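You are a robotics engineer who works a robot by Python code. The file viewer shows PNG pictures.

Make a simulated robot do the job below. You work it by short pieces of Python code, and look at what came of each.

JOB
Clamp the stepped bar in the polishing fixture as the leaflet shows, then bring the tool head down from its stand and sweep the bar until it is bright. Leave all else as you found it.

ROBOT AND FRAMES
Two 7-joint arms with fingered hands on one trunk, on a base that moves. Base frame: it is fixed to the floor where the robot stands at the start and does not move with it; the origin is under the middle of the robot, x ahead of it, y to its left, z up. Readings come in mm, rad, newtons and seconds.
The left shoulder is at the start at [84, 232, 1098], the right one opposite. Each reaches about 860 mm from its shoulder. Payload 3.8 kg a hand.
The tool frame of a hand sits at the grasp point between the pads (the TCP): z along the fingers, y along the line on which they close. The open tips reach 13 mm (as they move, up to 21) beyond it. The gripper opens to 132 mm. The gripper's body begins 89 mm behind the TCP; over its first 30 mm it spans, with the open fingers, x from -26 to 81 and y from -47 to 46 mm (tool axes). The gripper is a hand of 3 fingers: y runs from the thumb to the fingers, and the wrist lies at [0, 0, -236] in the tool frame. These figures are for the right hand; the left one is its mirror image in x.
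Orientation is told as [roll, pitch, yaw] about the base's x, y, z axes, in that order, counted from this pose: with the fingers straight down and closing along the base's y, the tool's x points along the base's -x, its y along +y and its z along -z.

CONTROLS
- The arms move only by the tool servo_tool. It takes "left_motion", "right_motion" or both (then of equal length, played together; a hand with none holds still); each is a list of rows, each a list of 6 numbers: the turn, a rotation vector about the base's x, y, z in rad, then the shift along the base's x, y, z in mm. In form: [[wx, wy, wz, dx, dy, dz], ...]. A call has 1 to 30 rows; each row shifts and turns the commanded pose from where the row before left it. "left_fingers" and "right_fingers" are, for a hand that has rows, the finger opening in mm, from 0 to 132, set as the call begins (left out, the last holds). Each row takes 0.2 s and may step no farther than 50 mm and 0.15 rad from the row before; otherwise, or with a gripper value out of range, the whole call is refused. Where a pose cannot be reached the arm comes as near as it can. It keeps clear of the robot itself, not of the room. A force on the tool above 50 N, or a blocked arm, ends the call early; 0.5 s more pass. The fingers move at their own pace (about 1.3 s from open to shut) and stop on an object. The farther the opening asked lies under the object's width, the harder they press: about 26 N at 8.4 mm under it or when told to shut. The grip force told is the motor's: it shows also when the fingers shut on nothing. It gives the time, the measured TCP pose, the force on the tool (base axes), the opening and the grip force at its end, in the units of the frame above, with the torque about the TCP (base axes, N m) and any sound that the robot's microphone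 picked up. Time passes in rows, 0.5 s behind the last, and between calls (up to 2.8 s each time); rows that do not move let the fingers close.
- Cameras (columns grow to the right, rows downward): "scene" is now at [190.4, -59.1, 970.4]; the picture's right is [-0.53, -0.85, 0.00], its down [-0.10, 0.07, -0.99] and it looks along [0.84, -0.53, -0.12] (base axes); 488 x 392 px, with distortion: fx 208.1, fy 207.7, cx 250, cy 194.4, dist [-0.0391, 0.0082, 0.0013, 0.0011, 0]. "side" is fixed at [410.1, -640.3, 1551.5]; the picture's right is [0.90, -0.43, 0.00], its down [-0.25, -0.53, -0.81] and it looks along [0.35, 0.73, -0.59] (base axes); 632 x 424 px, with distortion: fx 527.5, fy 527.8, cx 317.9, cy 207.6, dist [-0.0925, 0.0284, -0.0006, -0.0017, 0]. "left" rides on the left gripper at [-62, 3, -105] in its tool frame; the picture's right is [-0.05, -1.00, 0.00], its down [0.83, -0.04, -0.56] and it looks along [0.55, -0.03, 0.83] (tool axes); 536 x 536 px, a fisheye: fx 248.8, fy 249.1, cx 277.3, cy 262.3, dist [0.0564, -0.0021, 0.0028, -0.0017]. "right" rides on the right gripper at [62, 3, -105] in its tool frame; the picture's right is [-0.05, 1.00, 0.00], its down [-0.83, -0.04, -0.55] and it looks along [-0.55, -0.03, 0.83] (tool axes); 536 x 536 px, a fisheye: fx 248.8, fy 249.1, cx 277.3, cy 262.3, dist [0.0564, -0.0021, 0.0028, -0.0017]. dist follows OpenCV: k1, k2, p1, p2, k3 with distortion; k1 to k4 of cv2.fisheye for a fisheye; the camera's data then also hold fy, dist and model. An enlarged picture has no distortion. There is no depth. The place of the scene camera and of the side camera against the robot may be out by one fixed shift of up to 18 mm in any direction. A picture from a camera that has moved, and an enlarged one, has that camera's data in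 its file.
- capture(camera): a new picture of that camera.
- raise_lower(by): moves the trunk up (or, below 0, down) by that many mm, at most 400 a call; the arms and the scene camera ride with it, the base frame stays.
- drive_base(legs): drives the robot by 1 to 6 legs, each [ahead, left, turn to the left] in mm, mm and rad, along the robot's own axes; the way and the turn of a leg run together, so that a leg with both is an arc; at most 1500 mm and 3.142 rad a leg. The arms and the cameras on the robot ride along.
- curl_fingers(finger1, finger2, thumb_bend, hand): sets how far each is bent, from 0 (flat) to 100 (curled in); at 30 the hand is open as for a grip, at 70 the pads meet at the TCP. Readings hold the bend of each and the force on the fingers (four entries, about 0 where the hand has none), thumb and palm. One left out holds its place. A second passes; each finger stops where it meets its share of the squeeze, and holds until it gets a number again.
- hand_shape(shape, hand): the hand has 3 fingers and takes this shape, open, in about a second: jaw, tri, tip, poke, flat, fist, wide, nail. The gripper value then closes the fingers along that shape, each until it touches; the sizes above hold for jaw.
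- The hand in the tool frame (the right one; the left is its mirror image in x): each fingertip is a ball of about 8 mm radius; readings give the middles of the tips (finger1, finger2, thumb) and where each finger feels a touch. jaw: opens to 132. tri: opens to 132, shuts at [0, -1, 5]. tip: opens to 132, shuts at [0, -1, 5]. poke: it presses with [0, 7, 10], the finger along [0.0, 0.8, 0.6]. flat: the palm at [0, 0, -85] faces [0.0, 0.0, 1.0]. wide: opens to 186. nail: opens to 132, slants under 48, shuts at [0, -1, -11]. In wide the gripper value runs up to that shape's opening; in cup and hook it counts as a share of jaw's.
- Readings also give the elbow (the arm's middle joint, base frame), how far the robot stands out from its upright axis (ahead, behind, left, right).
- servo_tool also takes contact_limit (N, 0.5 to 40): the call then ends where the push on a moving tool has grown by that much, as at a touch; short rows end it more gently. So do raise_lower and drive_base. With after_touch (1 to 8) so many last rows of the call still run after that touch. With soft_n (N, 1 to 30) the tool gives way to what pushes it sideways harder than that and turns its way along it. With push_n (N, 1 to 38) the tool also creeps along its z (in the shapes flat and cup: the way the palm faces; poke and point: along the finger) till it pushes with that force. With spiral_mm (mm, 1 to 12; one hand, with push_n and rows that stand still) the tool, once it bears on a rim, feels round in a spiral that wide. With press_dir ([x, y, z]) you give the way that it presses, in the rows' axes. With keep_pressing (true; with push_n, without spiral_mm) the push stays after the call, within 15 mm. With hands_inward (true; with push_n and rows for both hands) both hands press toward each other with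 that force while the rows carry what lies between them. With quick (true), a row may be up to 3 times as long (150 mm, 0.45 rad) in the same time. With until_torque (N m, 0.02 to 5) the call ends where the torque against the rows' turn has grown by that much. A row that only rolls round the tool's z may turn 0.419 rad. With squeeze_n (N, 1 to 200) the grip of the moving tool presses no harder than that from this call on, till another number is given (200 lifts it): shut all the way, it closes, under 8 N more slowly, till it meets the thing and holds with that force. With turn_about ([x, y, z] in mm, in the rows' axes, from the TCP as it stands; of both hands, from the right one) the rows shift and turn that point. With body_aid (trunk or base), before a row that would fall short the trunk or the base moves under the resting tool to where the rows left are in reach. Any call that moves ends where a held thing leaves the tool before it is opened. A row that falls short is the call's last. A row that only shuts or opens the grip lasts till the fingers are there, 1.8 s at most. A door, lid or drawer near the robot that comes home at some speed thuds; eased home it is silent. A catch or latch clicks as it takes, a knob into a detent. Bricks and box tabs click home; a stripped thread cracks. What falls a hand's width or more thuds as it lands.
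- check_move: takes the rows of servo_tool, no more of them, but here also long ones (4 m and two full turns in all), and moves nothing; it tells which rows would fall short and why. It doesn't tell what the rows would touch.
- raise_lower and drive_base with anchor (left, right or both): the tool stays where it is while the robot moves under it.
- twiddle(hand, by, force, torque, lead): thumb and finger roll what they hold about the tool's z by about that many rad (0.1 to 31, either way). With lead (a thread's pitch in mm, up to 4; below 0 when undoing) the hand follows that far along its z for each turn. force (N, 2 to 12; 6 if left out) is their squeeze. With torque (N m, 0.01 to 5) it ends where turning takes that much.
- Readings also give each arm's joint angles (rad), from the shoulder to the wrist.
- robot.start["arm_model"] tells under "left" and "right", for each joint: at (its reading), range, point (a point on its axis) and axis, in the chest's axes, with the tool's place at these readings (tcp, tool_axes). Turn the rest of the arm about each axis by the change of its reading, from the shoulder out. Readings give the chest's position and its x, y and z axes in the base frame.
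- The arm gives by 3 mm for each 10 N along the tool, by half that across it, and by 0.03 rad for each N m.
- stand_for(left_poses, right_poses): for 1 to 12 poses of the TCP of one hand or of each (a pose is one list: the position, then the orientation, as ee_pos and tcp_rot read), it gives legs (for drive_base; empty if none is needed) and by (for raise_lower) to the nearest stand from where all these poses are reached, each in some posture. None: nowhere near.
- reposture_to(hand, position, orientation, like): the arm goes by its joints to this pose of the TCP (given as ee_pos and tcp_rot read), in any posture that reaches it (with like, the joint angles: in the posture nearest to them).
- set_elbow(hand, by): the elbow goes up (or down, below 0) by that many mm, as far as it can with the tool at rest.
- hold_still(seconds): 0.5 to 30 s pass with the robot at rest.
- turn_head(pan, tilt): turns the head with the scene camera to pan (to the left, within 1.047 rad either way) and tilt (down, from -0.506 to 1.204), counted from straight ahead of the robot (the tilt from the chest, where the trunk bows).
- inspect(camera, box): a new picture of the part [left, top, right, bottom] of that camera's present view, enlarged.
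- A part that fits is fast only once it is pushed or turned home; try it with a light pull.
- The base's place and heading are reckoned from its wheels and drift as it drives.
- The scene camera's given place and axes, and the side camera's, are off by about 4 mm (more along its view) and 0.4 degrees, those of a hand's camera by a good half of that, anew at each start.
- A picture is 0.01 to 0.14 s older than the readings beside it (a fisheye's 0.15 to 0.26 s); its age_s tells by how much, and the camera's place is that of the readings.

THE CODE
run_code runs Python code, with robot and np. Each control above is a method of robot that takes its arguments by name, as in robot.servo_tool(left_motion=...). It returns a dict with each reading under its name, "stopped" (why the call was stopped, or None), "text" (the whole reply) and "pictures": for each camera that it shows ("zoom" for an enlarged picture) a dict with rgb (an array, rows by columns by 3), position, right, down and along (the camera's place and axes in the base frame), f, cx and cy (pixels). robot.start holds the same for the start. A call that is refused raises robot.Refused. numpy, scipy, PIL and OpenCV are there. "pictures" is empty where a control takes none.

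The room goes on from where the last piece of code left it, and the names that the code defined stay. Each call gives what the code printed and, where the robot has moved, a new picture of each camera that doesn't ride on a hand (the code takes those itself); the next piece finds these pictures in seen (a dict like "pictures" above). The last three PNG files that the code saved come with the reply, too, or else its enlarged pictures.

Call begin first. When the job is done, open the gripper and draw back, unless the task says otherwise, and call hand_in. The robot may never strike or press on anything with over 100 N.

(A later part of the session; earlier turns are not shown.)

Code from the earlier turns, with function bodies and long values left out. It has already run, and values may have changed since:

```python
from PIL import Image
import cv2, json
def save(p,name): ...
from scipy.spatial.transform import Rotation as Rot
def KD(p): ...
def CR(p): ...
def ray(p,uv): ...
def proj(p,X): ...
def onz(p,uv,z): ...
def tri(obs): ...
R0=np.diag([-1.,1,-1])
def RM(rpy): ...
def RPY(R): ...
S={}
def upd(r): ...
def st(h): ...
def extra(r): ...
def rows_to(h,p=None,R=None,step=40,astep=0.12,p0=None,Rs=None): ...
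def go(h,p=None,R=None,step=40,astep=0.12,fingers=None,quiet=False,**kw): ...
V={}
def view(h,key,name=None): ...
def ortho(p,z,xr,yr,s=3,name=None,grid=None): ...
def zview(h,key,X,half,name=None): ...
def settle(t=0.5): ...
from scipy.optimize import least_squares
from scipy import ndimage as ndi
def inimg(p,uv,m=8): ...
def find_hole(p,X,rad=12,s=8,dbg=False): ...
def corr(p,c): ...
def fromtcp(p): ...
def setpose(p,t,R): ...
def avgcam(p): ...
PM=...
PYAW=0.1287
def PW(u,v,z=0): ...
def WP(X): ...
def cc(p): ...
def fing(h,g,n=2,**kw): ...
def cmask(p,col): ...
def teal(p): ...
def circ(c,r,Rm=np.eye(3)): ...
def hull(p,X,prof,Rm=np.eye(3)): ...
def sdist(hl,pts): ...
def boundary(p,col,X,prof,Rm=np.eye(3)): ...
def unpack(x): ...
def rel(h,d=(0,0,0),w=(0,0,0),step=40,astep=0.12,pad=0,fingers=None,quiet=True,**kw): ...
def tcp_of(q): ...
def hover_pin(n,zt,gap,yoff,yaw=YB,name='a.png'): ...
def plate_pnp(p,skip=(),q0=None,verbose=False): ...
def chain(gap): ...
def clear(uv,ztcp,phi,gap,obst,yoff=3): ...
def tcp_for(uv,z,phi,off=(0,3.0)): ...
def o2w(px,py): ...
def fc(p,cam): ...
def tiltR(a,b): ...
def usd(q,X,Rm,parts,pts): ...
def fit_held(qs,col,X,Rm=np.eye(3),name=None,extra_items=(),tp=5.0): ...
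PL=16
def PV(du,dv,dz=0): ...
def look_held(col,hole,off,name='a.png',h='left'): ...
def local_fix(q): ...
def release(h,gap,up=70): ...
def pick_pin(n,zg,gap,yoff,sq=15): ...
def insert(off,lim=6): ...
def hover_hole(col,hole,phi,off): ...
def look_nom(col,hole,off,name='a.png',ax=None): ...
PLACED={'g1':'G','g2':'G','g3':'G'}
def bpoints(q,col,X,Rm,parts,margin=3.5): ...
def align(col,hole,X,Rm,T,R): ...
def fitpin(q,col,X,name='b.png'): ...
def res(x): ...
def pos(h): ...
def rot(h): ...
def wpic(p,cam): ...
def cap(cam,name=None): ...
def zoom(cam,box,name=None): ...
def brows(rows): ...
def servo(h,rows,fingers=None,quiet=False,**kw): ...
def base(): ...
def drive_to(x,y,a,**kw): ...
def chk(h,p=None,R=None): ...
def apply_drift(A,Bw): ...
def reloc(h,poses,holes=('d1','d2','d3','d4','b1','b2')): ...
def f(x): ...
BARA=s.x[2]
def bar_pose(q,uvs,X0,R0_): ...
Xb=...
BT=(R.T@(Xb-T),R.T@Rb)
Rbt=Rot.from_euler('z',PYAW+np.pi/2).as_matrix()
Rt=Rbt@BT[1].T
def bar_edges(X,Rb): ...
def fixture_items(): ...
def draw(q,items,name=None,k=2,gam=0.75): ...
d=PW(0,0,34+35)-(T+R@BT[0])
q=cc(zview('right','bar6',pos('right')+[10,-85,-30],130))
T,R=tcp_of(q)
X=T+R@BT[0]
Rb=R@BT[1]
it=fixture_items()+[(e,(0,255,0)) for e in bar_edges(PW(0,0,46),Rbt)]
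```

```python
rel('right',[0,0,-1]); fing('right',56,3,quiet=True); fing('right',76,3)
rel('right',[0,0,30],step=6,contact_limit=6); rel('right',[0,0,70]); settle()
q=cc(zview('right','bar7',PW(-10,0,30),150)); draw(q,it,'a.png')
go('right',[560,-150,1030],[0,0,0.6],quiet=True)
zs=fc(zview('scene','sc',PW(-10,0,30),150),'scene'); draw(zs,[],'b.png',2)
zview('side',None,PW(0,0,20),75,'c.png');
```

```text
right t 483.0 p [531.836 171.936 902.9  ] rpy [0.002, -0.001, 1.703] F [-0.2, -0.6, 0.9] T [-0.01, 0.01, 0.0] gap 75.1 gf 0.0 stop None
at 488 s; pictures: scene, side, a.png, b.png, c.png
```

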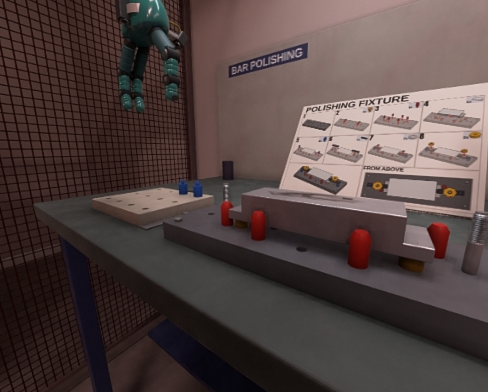

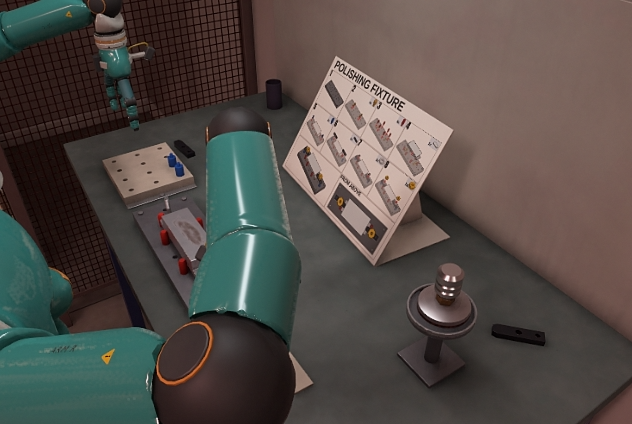

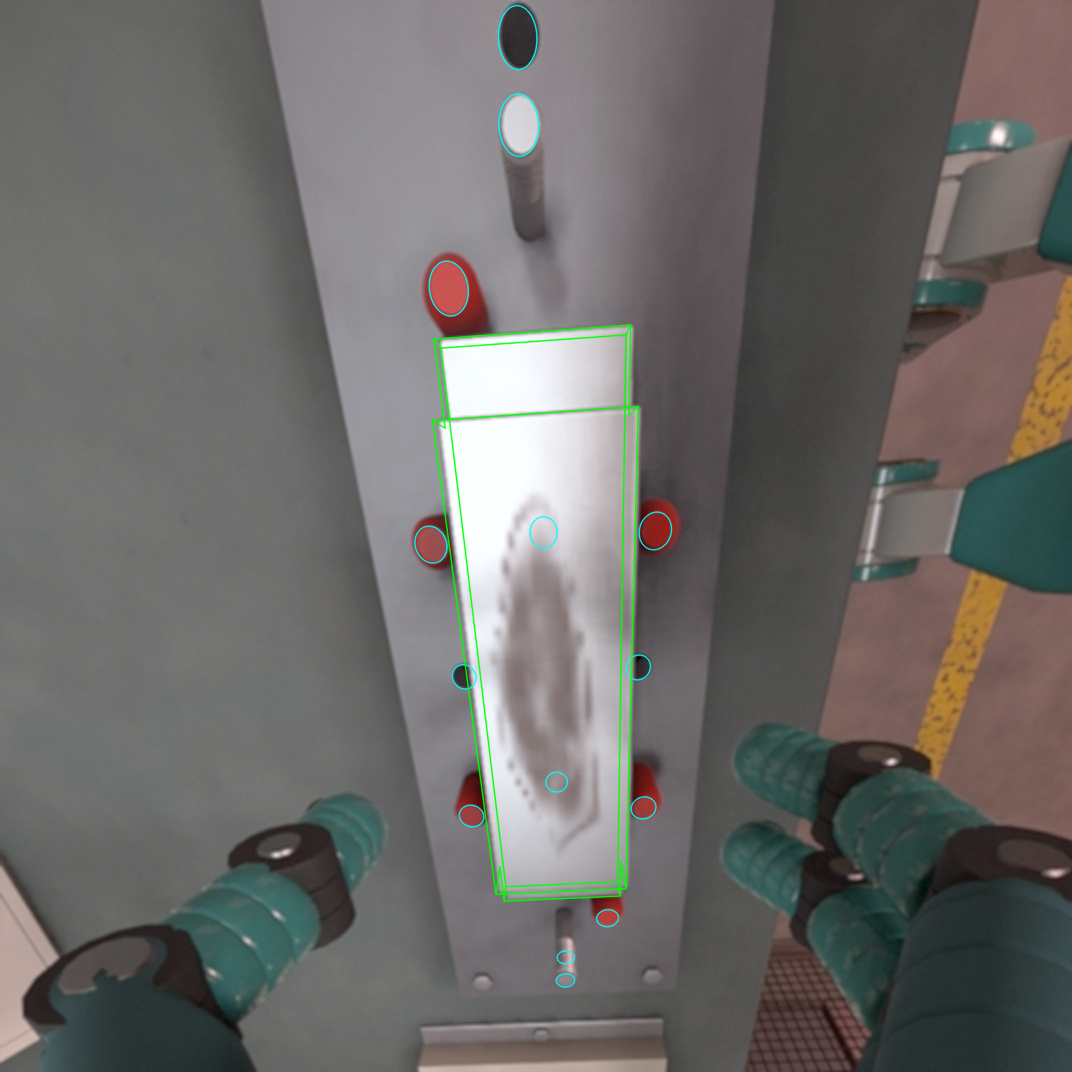

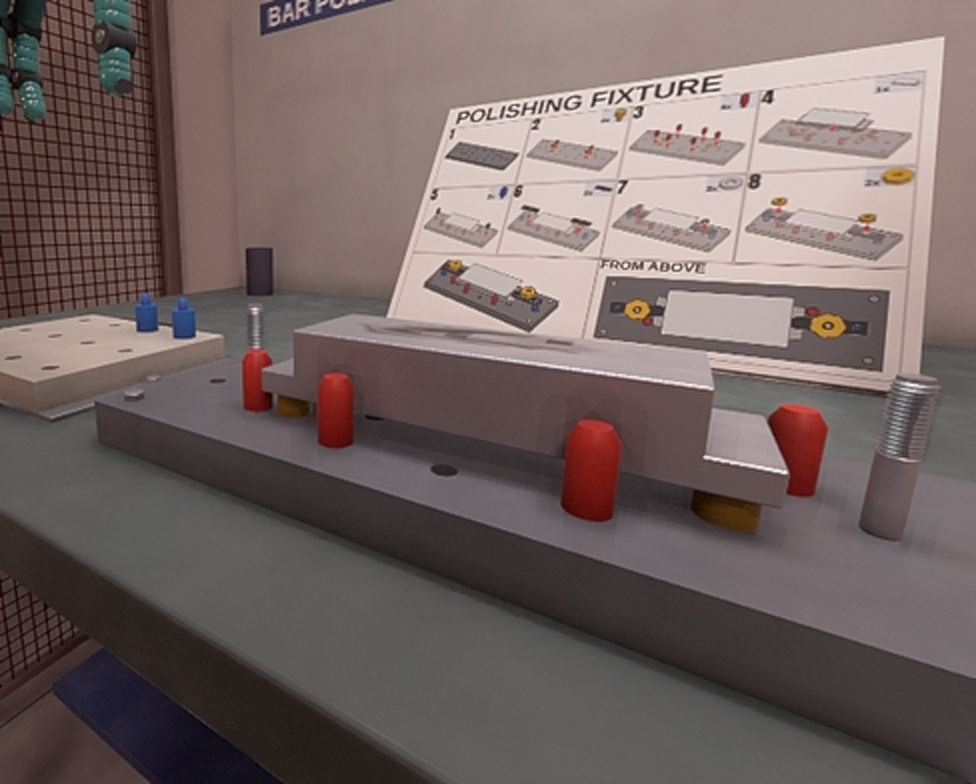

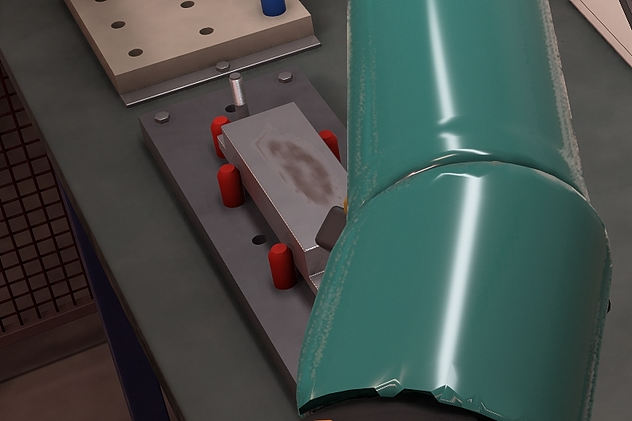

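```python
go('right',[500,-400,1030],[0,0,0.128],quiet=True); chk('right',[400,-540,960]); go('right',[400,-540,960]); print(S['right_elbow'])
def local_fix(q):
    ob=[]
    for n,uv in PM.items():
        if n in PLACED: continue
        f=find_hole(q,PW(*uv))
        if f and np.linalg.norm(f[0]-PW(*uv))<4: ob.append(proj(q,f[0])-proj(q,PW(*uv)))
    if len(ob)>=1:
        d=np.median(ob,0); q=dict(q); q['cx']=q['cx']+d[0]; q['cy']=q['cy']+d[1]
    return q
PLACED.update({'d3':'x','d4':'x','d1':'x'})
upd(robot.turn_head(pan=0.8,tilt=0.2))
pick_pin('B2',20,30,1.9)
off=hover_hole('B','b1',-85,[0,2,20])
```

```text
right hand would fall short: row 3, 4 (row 3: joint 2 at its end (1 is at the shoulder); short by 12.0 mm and 0.0 rad; another posture of the arm reaches the last pose; with body_aid the robot looks for a place from which the rows are in reach)
right t 491.6 p [ 433.835 -495.623  983.1  ] rpy [-0.003, 0.001, 0.132] F [-0.8, 0.2, 0.8] T [0.01, -0.04, 0.02] gap 75.3 gf 0.1 stop None
[148.0, -525.8, 1123.7]
B2 tcp [570.785 507.909 914.739] pin [570.435 510.377 866.2  ] fit 0.11 corr [-0.108  0.584]
  low: tcp [570.108 508.079 885.052] corr [ 1.112 -0.482] fit 0.13
  grip 10.2 [6.1, 8.5, 0.0, 0.1, 13.1, 0.1] [0.8, -0.1, 0.6]
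  lifted 10.4 [6.5, 8.9, 0.0, 0.0, 13.5, 0.0]
pnp: few holes 0
pnp: few holes 0
b1 base [162.25   -1.387  19.827] axis [0.061 0.004 0.998] e 0.15 [118, 232, 117] tip err [ 2.316 -2.361  3.857] in tool [ 1.116  1.449 19.304]
pnp: few holes 0
b1 base [159.886   0.714  20.561] axis [0.08  0.023 0.997] e 0.27 [117, 234, 95] tip err [-0.32  -0.598  4.616] in tool [ 1.361  1.01  18.846]
at 513 s; pictures: scene, side, b.png, a.png
```

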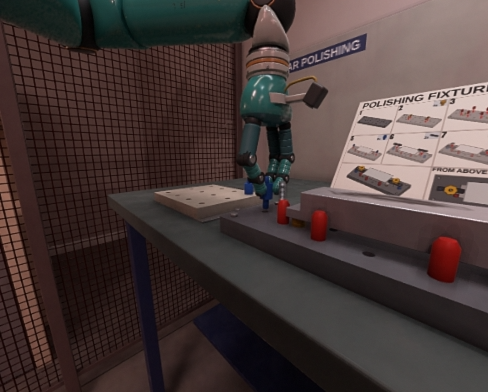

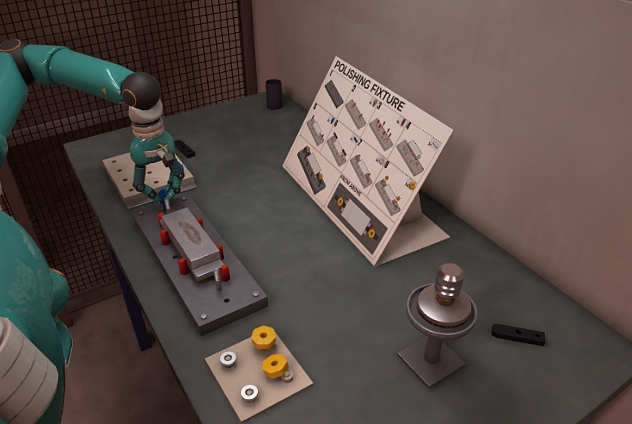

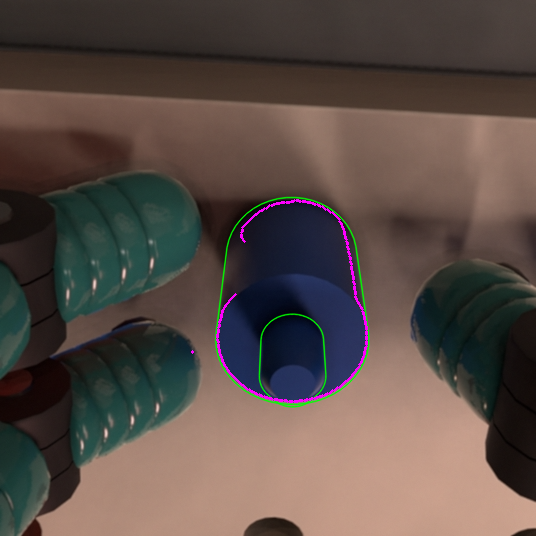

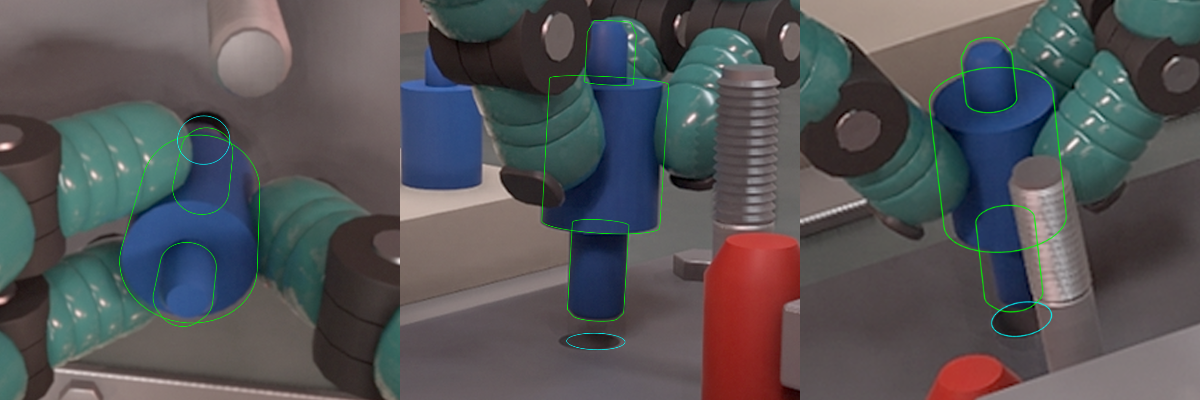

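```python
def hole_shift(q,X,rng=2.5):
    s=q['f']/((X-q['position'])@CR(q)[:,2]); g=cv2.GaussianBlur(np.asarray(q['rgb']).astype(np.float32).mean(2),(0,0),0.6)
    bad=ndi.binary_dilation(cmask(q,'B')&(g>22)|cmask(q,'R')|ndi.binary_opening(teal(q),iterations=2),iterations=2).astype(np.float32)
    c=proj(q,X); e=proj(q,circ(X,5.1)); 
    if not all(inimg(q,z,4) for z in e): return None
    t=np.roll(e,-1,0)-np.roll(e,1,0); n=np.c_[t[:,1],-t[:,0]]; n/=np.linalg.norm(n,axis=1,keepdims=True); n*=np.sign(((e-c)*n).sum(1))[:,None]
    k=max(1.2,0.35*s); best=(-1,None)
    smp=lambda a,P: ndi.map_coordinates(a,[P[:,1],P[:,0]],order=1,mode='nearest')
    for dx in np.arange(-rng*s,rng*s,0.5):
        for dy in np.arange(-rng*s,rng*s,0.5):
            P=e+[dx,dy]; o=smp(g,P+n*k); i=smp(g,P-n*k); ok=smp(bad,P)<0.5
            sc=(np.clip((o-i)/(o+5),-0.1,0.4)*ok).sum()/len(P)
            if sc>best[0]: best=(sc,np.array([dx,dy]))
    return best
def fixq(q,hole):
    b=hole_shift(q,PW(*PM[hole])); 
    if b is None or b[0]<0.07: print('   no fix',b); return q
    q=dict(q); q['cx']=q['cx']+b[1][0]; q['cy']=q['cy']+b[1][1]; print('   fix %.2f'%b[0],b[1]); return q
def look_held(col,hole,off,name='a.png',h='left'):
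    settle()
    qh=fixq(cc(zview(h,'h',pos(h)-[0,0,15],105)),hole); T,R=tcp_of(qh); X0=T+R@np.array(off)
    zs=fixq(fc(zview('scene','sc',X0,32 if hole=='b1' else 55),'scene'),hole); zd=fixq(fc(zview('side','sd',X0,36),'side'),hole)
    X,Rm,e,nb=fit_held([qh,zs,zd],col,X0,name=name,extra_items=[(circ(PW(*PM[hole]),5),(0,255,255))])
    tip=WP(X-PL*Rm[:,2]); print(hole,'base',WP(X),'axis',Rm[:,2],'e %.2f'%e,nb,'tip err',tip-[*PM[hole],0],'in tool',R.T@(X-T))
    return X,Rm,T,R
rel('left',[0,0,0],[0,-0.05,0],turn_about=[0,0,-35])
X,Rm,T,R=look_held('B','b1',[1.2,1.2,19.2])
```

```text
fix 0.14 [ 1.233 -0.267]
   fix 0.39 [-4.726  0.274]
   fix 0.25 [0.316 0.816]
b1 base [158.828   1.213  20.618] axis [-0.02   0.023  1.   ] e 0.13 [117, 214, 92] tip err [-1.584  1.489  4.626] in tool [ 0.775  2.221 19.835]
at 514 s; pictures: scene, side, a.png
```

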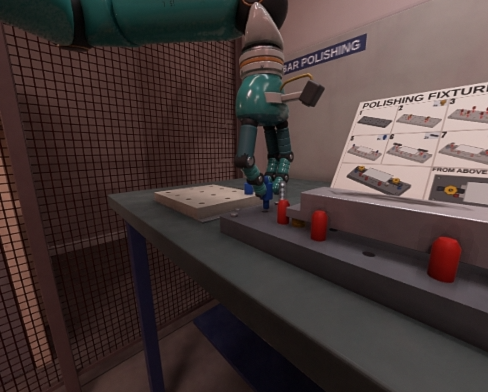

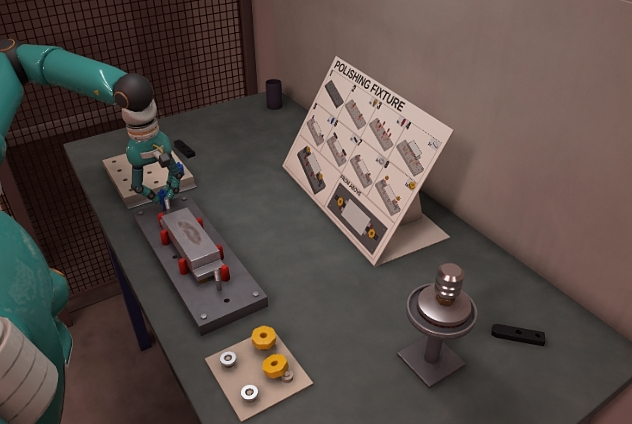

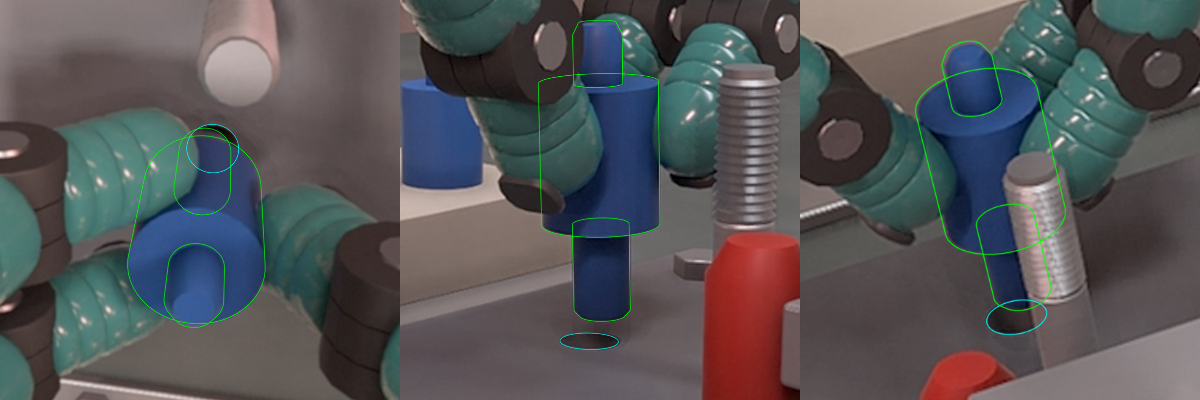

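```python
rel('left',[0,0,-2.5])
X,Rm,T,R=look_held('B','b1',R.T@(X-T))
off=align('B','b1',X,Rm,T,R)
z=insert(off); assert z<2
release('left',22); PLACED['b1']='B'
zview('scene',None,PW(150,0,20),35,'c.png')
pick_pin('B1',20,30,1.9)
upd(robot.turn_head(pan=-0.1,tilt=0.25))
p_,R_=tcp_for(PM['b2'],40,-90); chk('left',p_,R_)
off=hover_hole('B','b2',-95,[0,2,20])
```

```text
fix 0.10 [ 0.602 -2.398]
   fix 0.36 [-4.726  0.274]
   fix 0.23 [ 0.324 -0.176]
b1 base [158.916   1.318  18.292] axis [-0.014  0.02   1.   ] e 0.17 [118, 213, 94] tip err [-1.434  1.492  2.297] in tool [ 1.383  1.822 19.628]
   fix 0.14 [ 2.006 -0.994]
   fix 0.35 [-2.726  0.274]
   fix 0.22 [0.824 0.324]
b1 base [160.64   -0.366  18.114] axis [-0.011  0.009  1.   ] e 0.17 [118, 212, 95] tip err [ 0.473 -0.203  2.116] in tool [ 1.026  2.209 19.256]
insert: base height 0.0 [-0.1, -0.1, 1.9] [7.2, 10.8, 0.1, 0.0, 14.1, 0.0] True
B1 tcp [577.522 459.174 916.51 ] pin [576.638 460.22  866.2  ] fit 0.1 corr [-0.642 -0.838]
  low: tcp [578.337 456.731 886.777] corr [-1.357  0.278] fit 0.12
  grip 10.8 [6.5, 8.0, 0.0, 0.0, 13.3, 0.0] [0.1, 0.2, 0.2]
  lifted 10.8 [6.6, 8.4, 0.1, 0.1, 13.1, 0.0]
every row is in reach
pnp: few holes 0
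   fix 0.07 [-0.457 -2.957]
   fix 0.35 [ 5.591 -1.909]
   fix 0.23 [0.797 1.297]
b2 base [-158.933   -0.284   19.686] axis [0.027 0.003 1.   ] e 0.16 [116, 194, 135] tip err [ 1.07  -0.711  3.691] in tool [ 0.762  1.249 18.675]
   no fix (np.float32(0.06419306), array([-0.4, -0.4]))
   fix 0.37 [ 6.091 -1.909]
   fix 0.22 [0.797 1.297]
b2 base [-160.313    0.731   19.224] axis [0.028 0.009 1.   ] e 0.21 [119, 223, 136] tip err [-0.4    0.274  3.231] in tool [ 0.764  1.214 19.991]
at 548 s; pictures: scene, side, c.png, b.png, a.png
```

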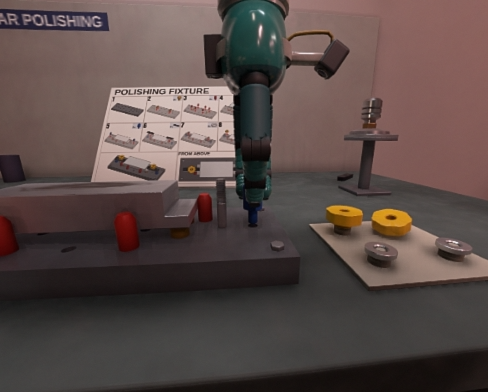

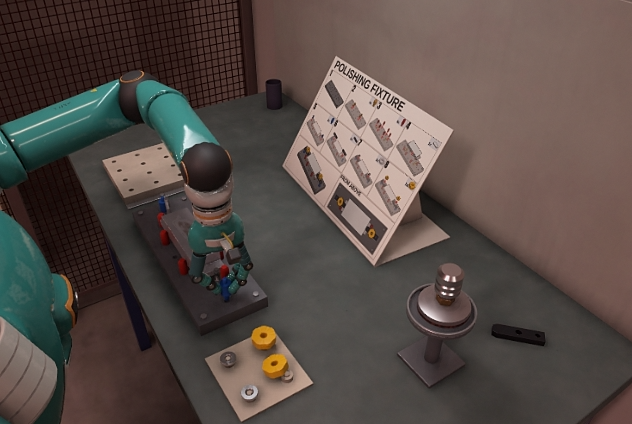

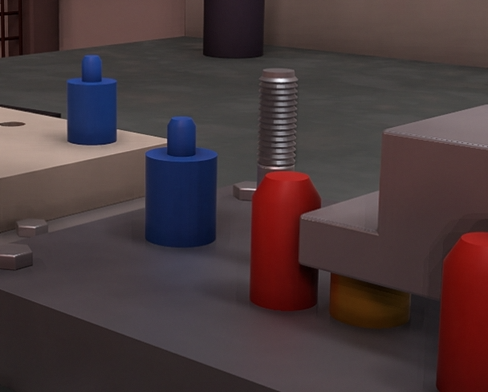

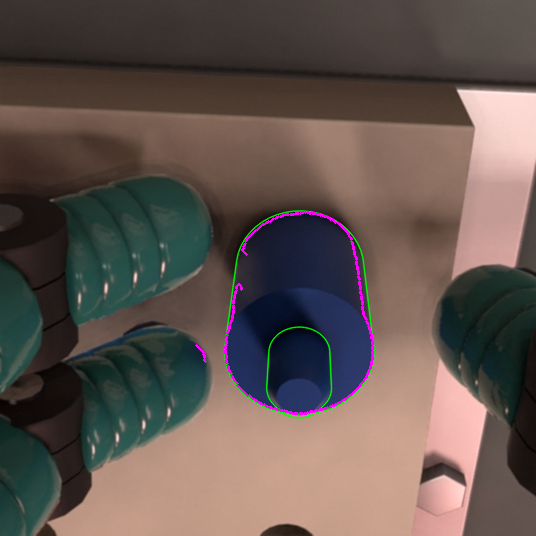

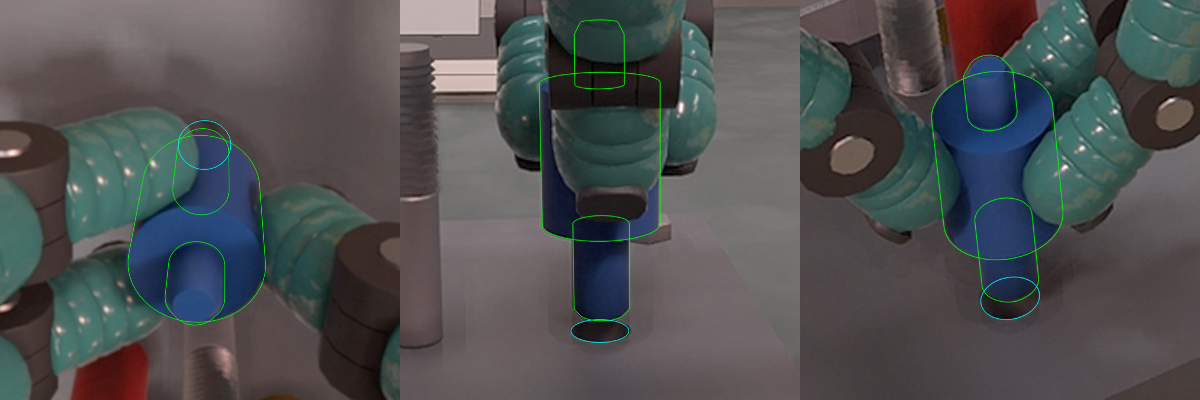

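```python
z=insert(off); assert z<2
release('left',22); PLACED['b2']='B'
zview('scene',None,PW(-150,0,20),60,'c.png')
go('left',[560,350,1000],[0,0,0],quiet=True)
chk('left',[620,575,960],[0,0,0.2]); go('left',[600,575,960],[0,0,0.2],fingers=70); settle()
q=cc(zview('left','s1a',[640,590,852],90)); draw(q,[],'a.png',gam=0.5)
ortho(q,852,[590,700],[520,660],6,'b.png',10);
```

```text
insert: base height -0.3 [0.2, 0.6, 2.0] [6.7, 10.3, 0.1, 0.1, 14.2, 0.0] True
every row is in reach
left t 560.6 p [598.994 576.076 962.6  ] rpy [0.001, -0.003, 0.198] F [-0.3, 0.3, -1.1] T [-0.04, -0.03, 0.03] gap 70.0 gf 0.0 stop None
at 561 s; pictures: scene, side, c.png, a.png, b.png
```

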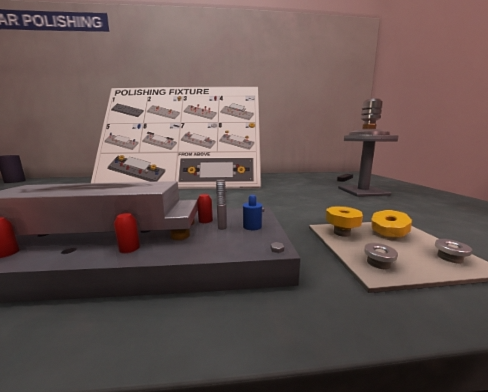

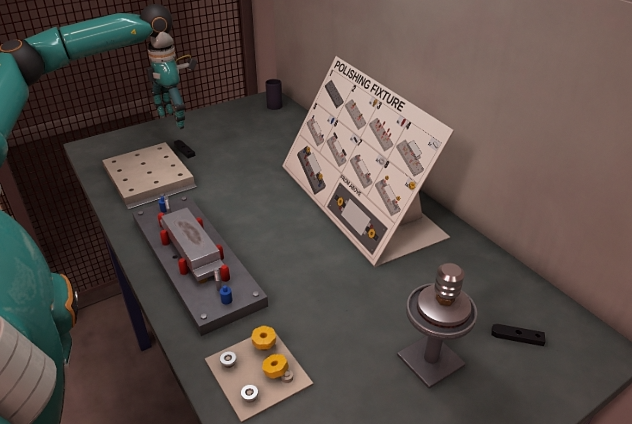

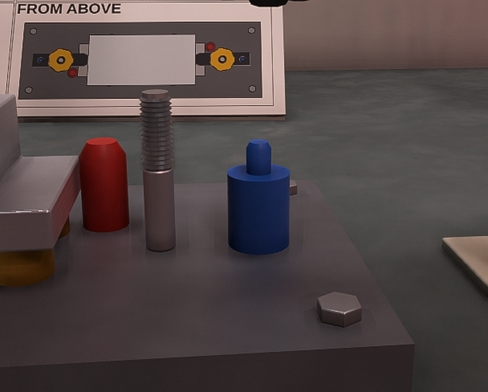

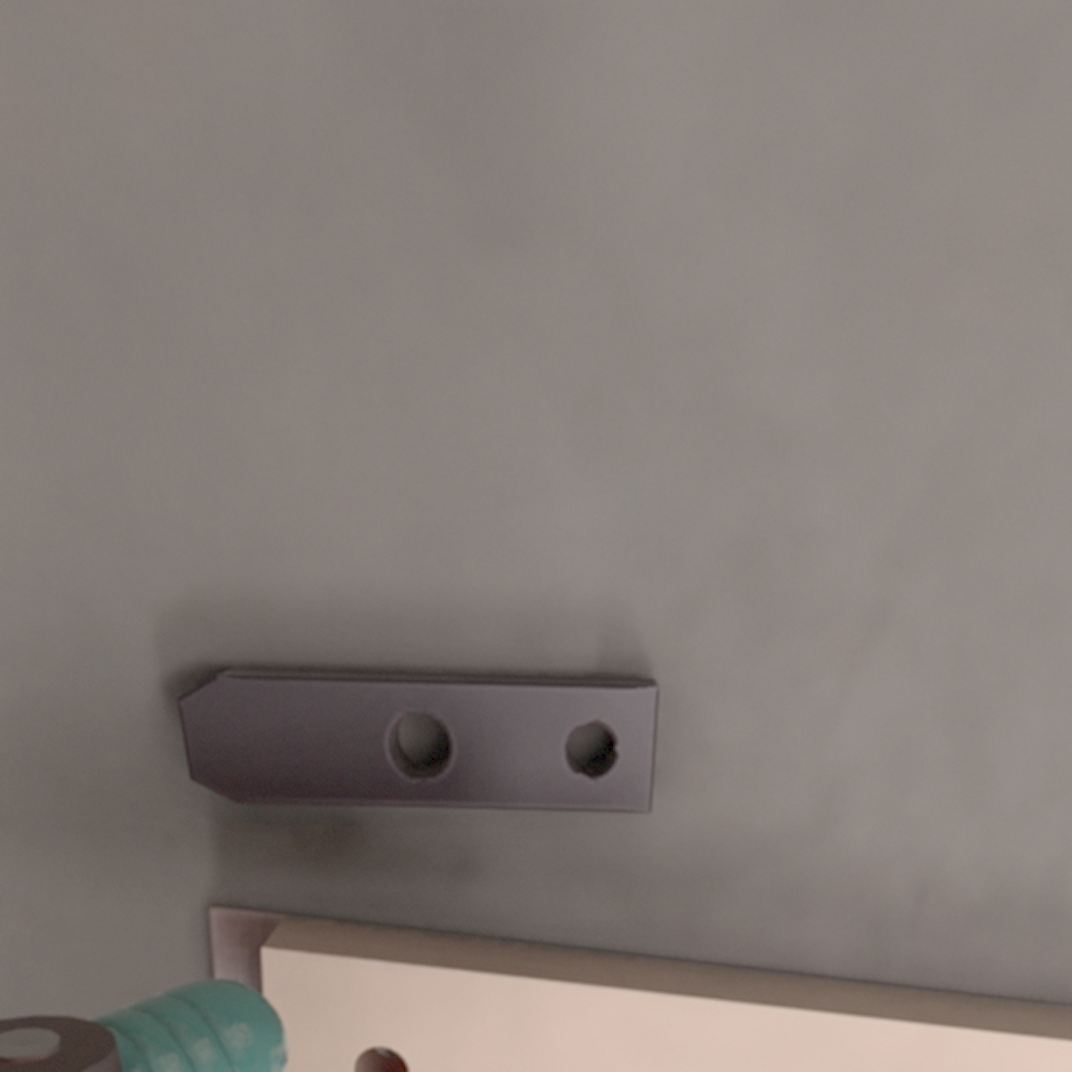

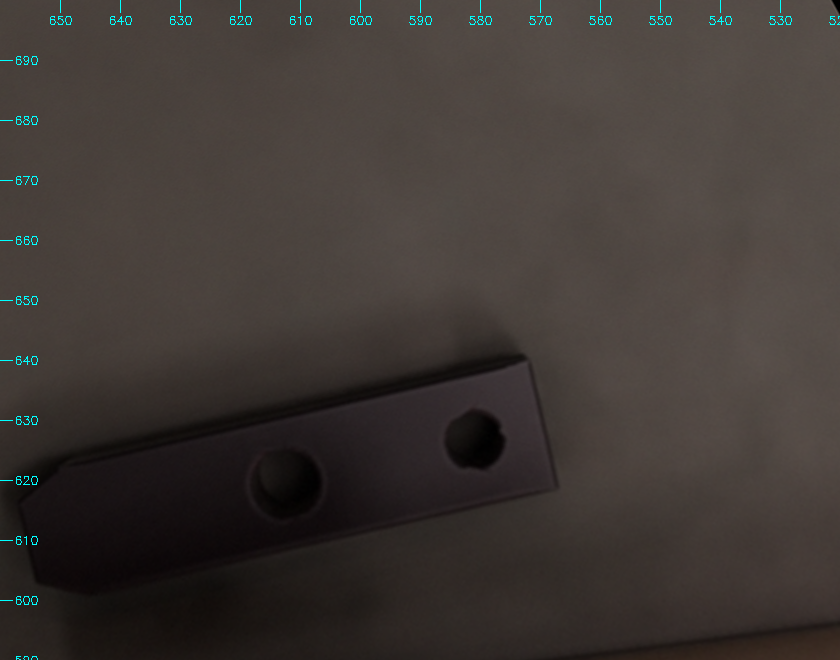

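```python
YS=0.215-np.pi/2
chk('left',[645,605,920],[0,0,YS]); go('left',[640,605,925],[0,0,YS],fingers=70); settle(); print(S['left_joint angles'],S['left_elbow'])
q=cc(zview('left','s1b',[620,605,850],95)); draw(q,[],'a.png',gam=0.5)
qd=fc(zview('side','s1d',[620,605,850],22),'side'); draw(qd,[],'b.png',gam=0.5)
qa=cc(V['s1a'])
ims=[(255*(ortho(x,850,[590,660],[555,670],6,None,10)/255.)**0.5).astype(np.uint8) for x in(qa,q)]
Image.fromarray(np.vstack(ims)).save('c.png')
```

```text
left hand would fall short: row 11 (row 11: joint 7 at its end (1 is at the shoulder); short by 4.0 mm and 0.087 rad; another posture of the arm reaches the last pose; with body_aid the robot looks for a place from which the rows are in reach)
left t 564.4 p [637.678 602.699 925.4  ] rpy [0.001, 0.004, -1.276] F [0.5, 0.6, 0.0] T [0.0, -0.04, 0.03] gap 70.0 gf 0.0 stop None
[1.805, 1.447, -1.251, 0.981, -1.447, 1.649, -3.011] [350.6, 523.4, 1134.1]
at 565 s; pictures: scene, side, a.png, b.png, c.png
```

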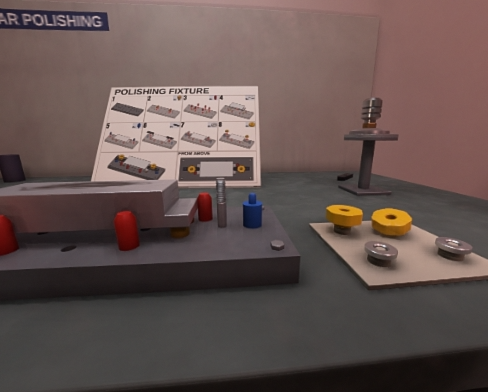

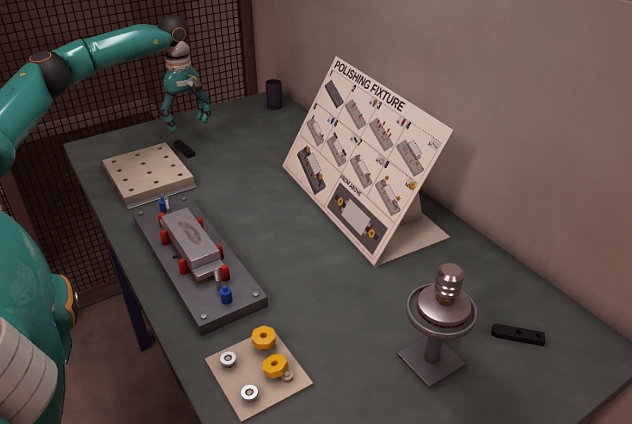

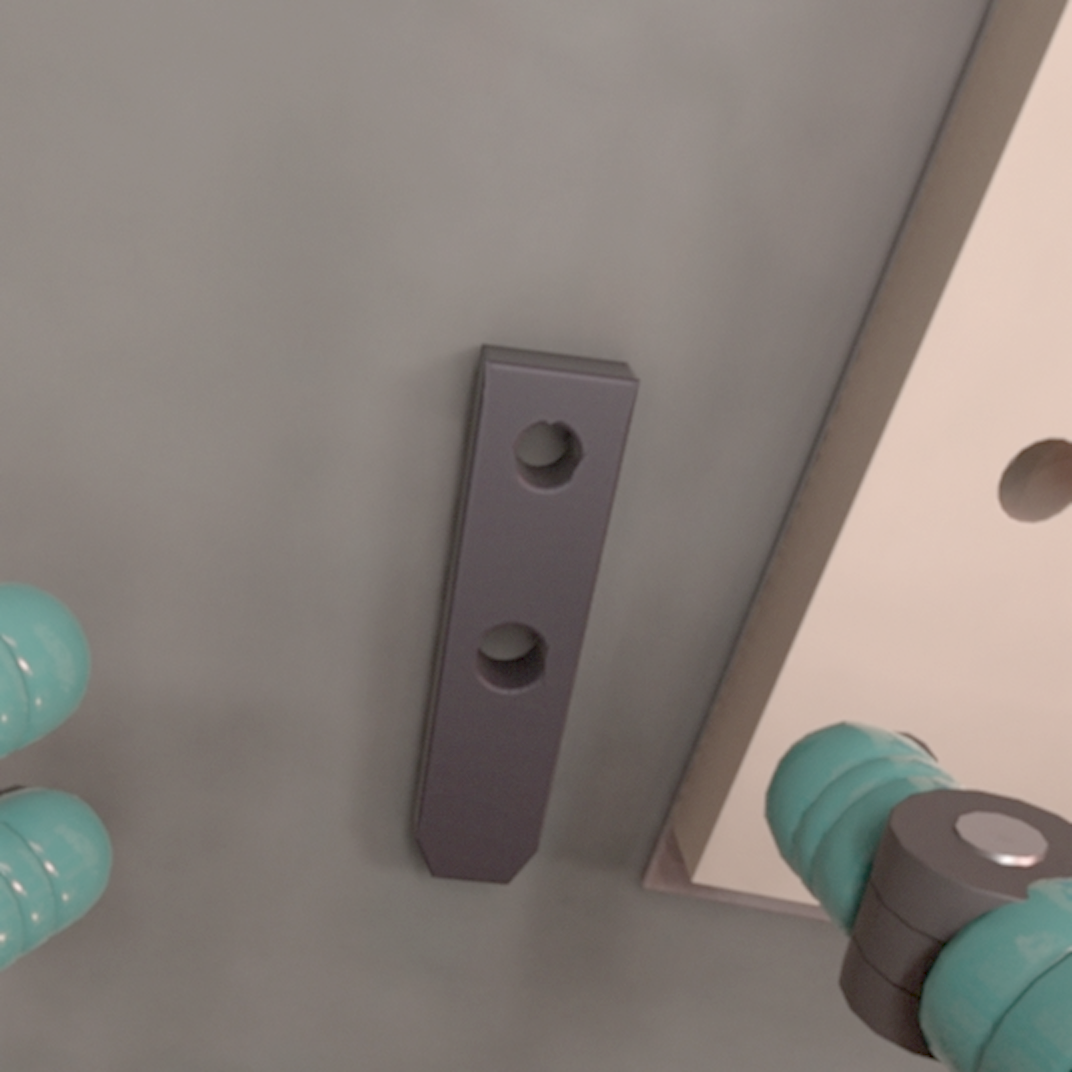

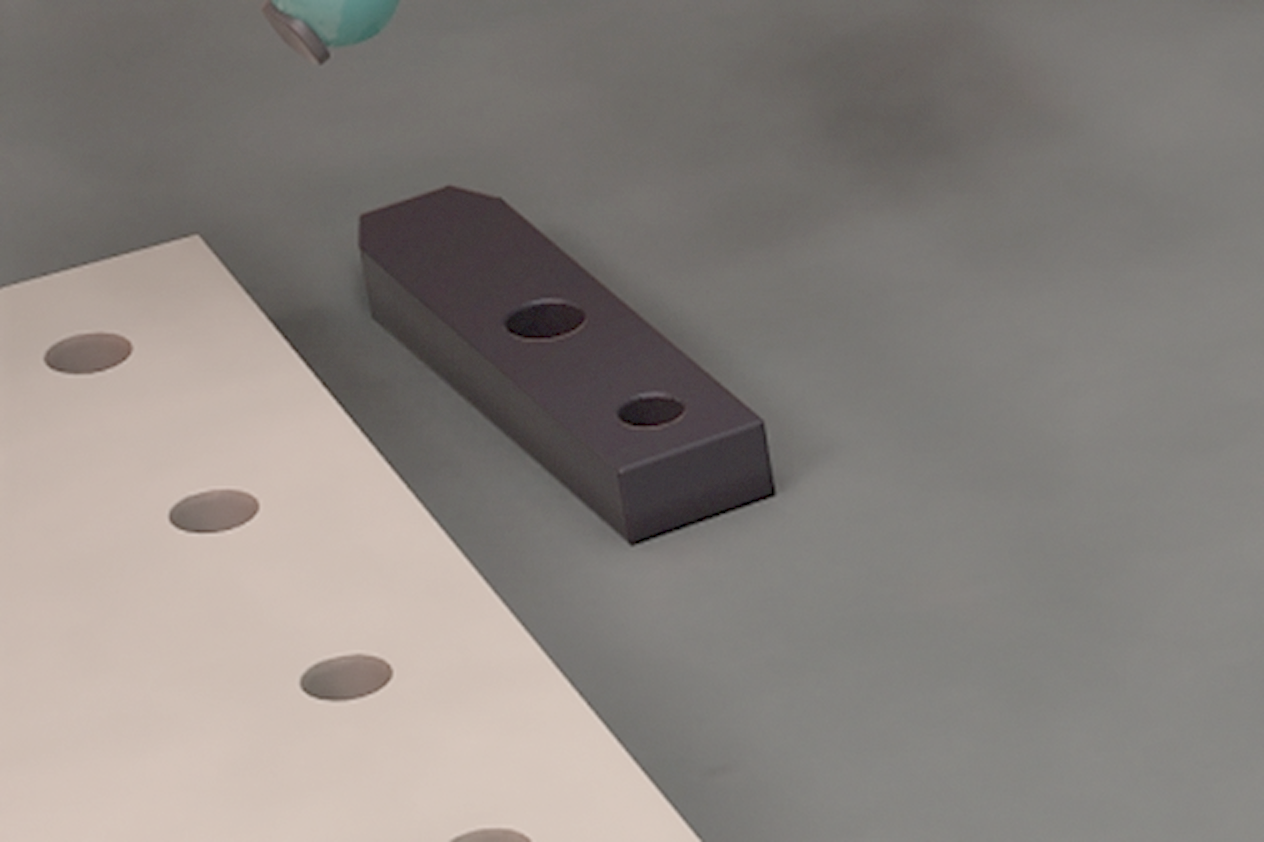

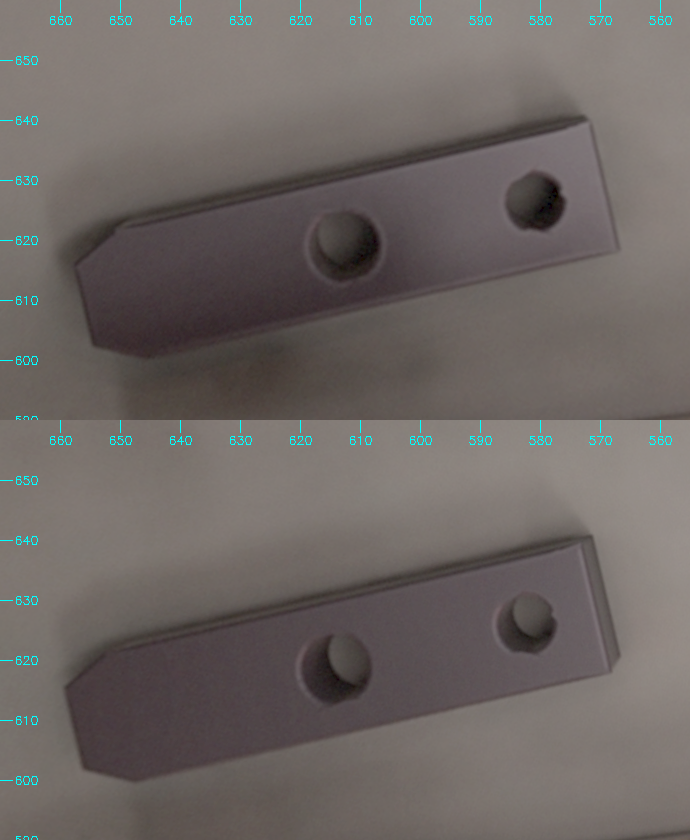

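```python
rel('left',w=[0,0,0.15]); print(S['left_joint angles'])
r=upd(robot.set_elbow(hand='left',by=70)); print(S['left_joint angles'],S['left_elbow'],extra(r)); st('left')
chk('left',[640,612,900],[0,0,YS]); chk('left',[640,612,855],[0,0,YS]); chk('left',[660,605,855],[0,0,YS]);
```

```text
[1.805, 1.447, -1.25, 0.986, -1.447, 1.651, -2.859]
[2.327, 1.414, -2.19, 0.983, -0.995, 1.401, -2.95] [354.1, 505.9, 1194.0] []
left t 567.5 p [636.579 600.599 925.9  ] rpy [0.002, 0.003, -1.129] F [0.1, -0.8, -0.3] T [-0.02, 0.01, 0.02] gap 70.0 gf 0.0 stop None
left hand would fall short: row 1, 2 (row 1: joint 7 at its end (1 is at the shoulder); short by 3.0 mm and 0.035 rad; another posture of the arm reaches the last pose; with body_aid the robot looks for a place from which the rows are in reach)
left hand would fall short: row 2 (row 2: joint 7 at its end (1 is at the shoulder); short by 31.0 mm and 0.105 rad; another posture of the arm reaches the last pose; with body_aid the robot looks for a place from which the rows are in reach)
left hand would fall short: row 2 (row 2: joint 7 at its end (1 is at the shoulder); short by 34.0 mm and 0.105 rad; another posture of the arm reaches the last pose; with body_aid the robot looks for a place from which the rows are in reach)
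at 568 s; pictures: scene, side
```

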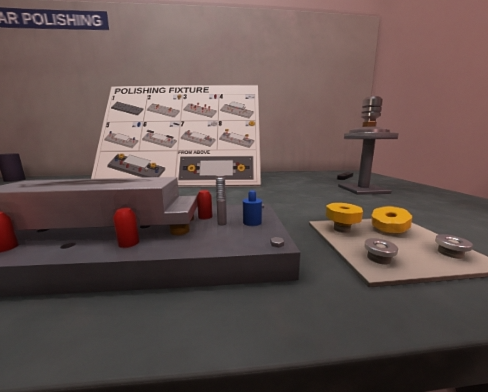

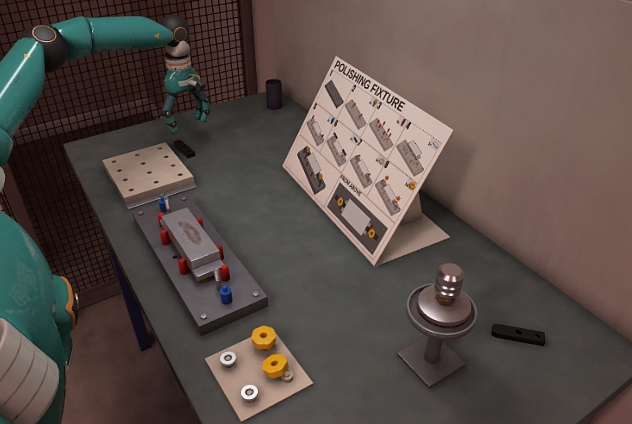

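```python
rel('left',w=[0,0,0.1])
r=upd(robot.set_elbow(hand='left',by=-70)); print(S['left_joint angles'],S['left_elbow'])
Yp=-1.1; Rp=RM([0,0,Yp]); fing('left',80,3,quiet=True); th=np.array(S['left_fingertips'][2]); print(th)
tip=np.array([611.2,597,0])-11*np.array([0.977,0.213,0]); tgt=tip-Rp@np.array([0,th[1],0]); tgt[2]=885
print(tgt); assert chk('left',tgt,Rp) and chk('left',tgt+[16,4,-30],Rp)
go('left',tgt,Rp,step=15); settle()
q=cc(zview('left','h',[610,600,850],130)); T,R=tcp_of(q); print(T,T+R@th)
draw(q,[(circ([*(T+R@th)[:2],848.5],8),(0,255,0))],'a.png',gam=0.5);
```

```text
[1.824, 1.457, -1.227, 0.986, -1.459, 1.674, -2.759] [349.6, 526.2, 1127.9]
[  0.2 -48.9   4.1]
[644.033 616.838 885.   ]
every row is in reach
every row is in reach
left t 572.4 p [642.769 617.902 884.3  ] rpy [-0.005, 0.002, -1.103] F [-0.5, 0.5, 0.3] T [0.01, -0.02, -0.01] gap 78.8 gf 0.0 stop None
[643.203 617.894 884.674] [599.493 595.937 880.752]
at 573 s; pictures: scene, side, a.png
```

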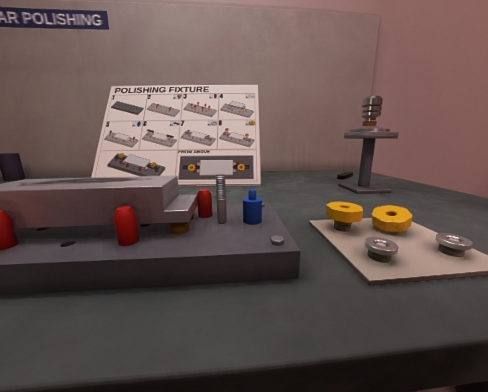

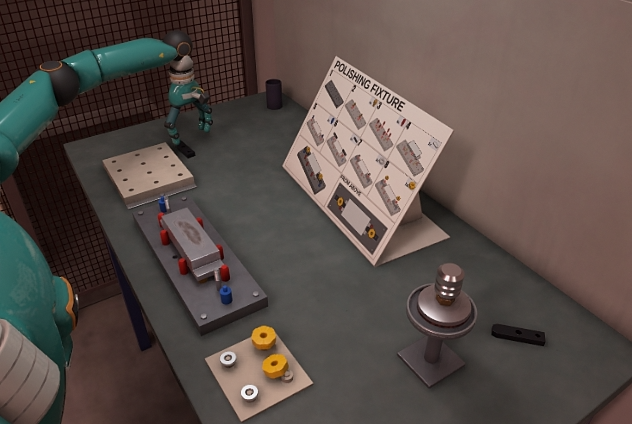

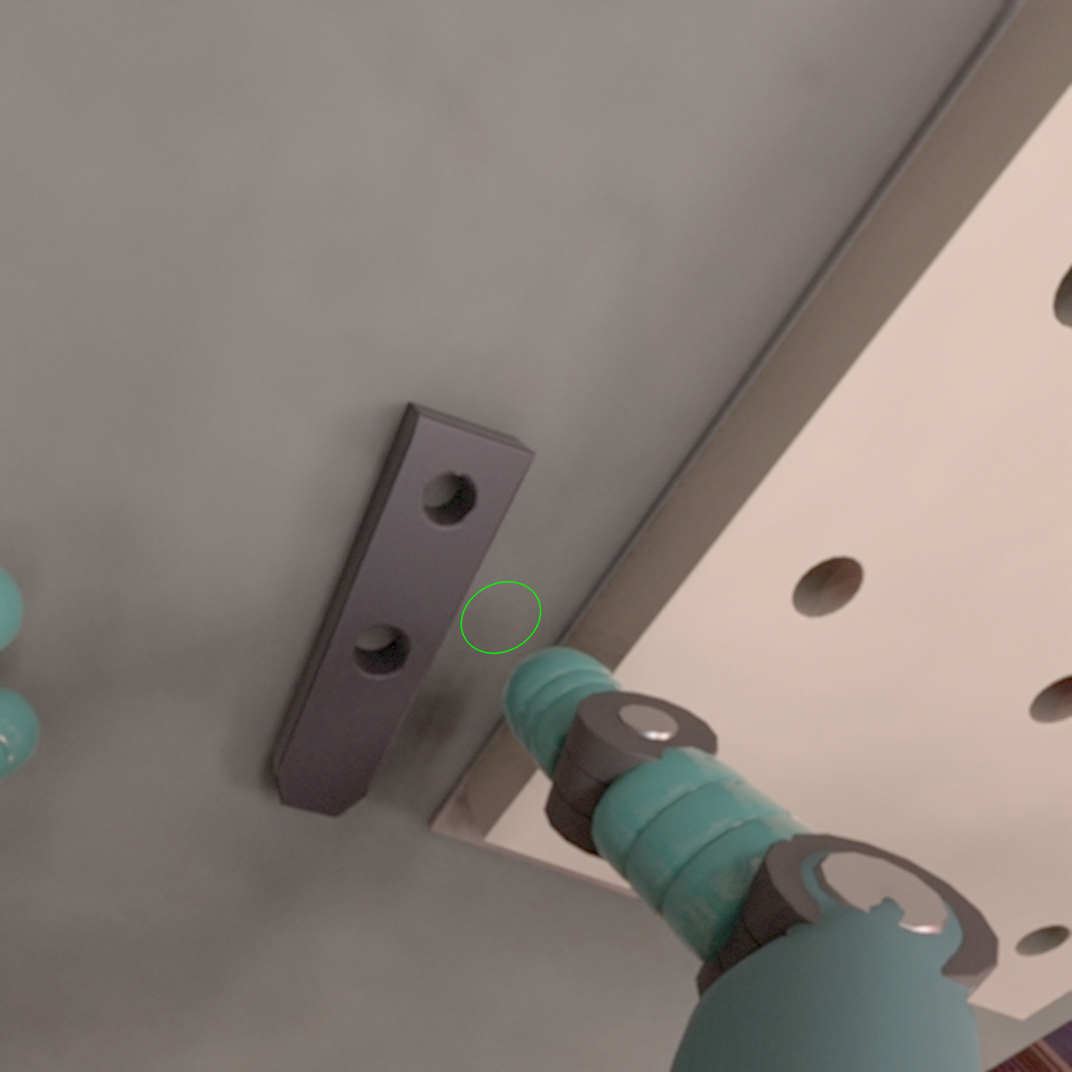

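```python
rel('left',[1,0,0])
r=servo('left',[[0,0,0,0,0,-2.5]]*14,contact_limit=3); print(S['left_finger forces'])
if pos('left')[2]<856:
    rel('left',[0,0,1.2]); r=rel('left',np.array([0.96,0.28,0])*18,step=2,contact_limit=6); st('left')
    rel('left',np.array([-0.96,-0.28,0])*3); rel('left',[0,0,30],step=10)
settle(); q=cc(zview('left','h',[625,600,850],130)); 
im=ortho(q,852.5,[585,675],[550,670],6,None,10); Image.fromarray((255*(im/255.)**0.5).astype(np.uint8)).save('a.png')
```

```text
left t 576.8 p [645.269 617.704 853.6  ] rpy [0.002, 0.002, -1.1] F [0.3, 1.1, 0.5] T [0.05, -0.01, 0.05] gap 79.1 gf 0.0 stop stopped in row 14 (left hand): the force on the tool changed by as much as was asked; the commanded pose now lies on the row's line, as far along as the tool got
[0.3, 0.0, 0.0, 0.1, 0.1, 0.0]
left t 579.5 p [661.666 622.914 856.4  ] rpy [-0.004, 0.002, -1.101] F [-0.1, 0.8, -0.3] T [0.0, 0.01, -0.01] gap 80.3 gf 0.1 stop None
at 582 s; pictures: scene, side, a.png
```

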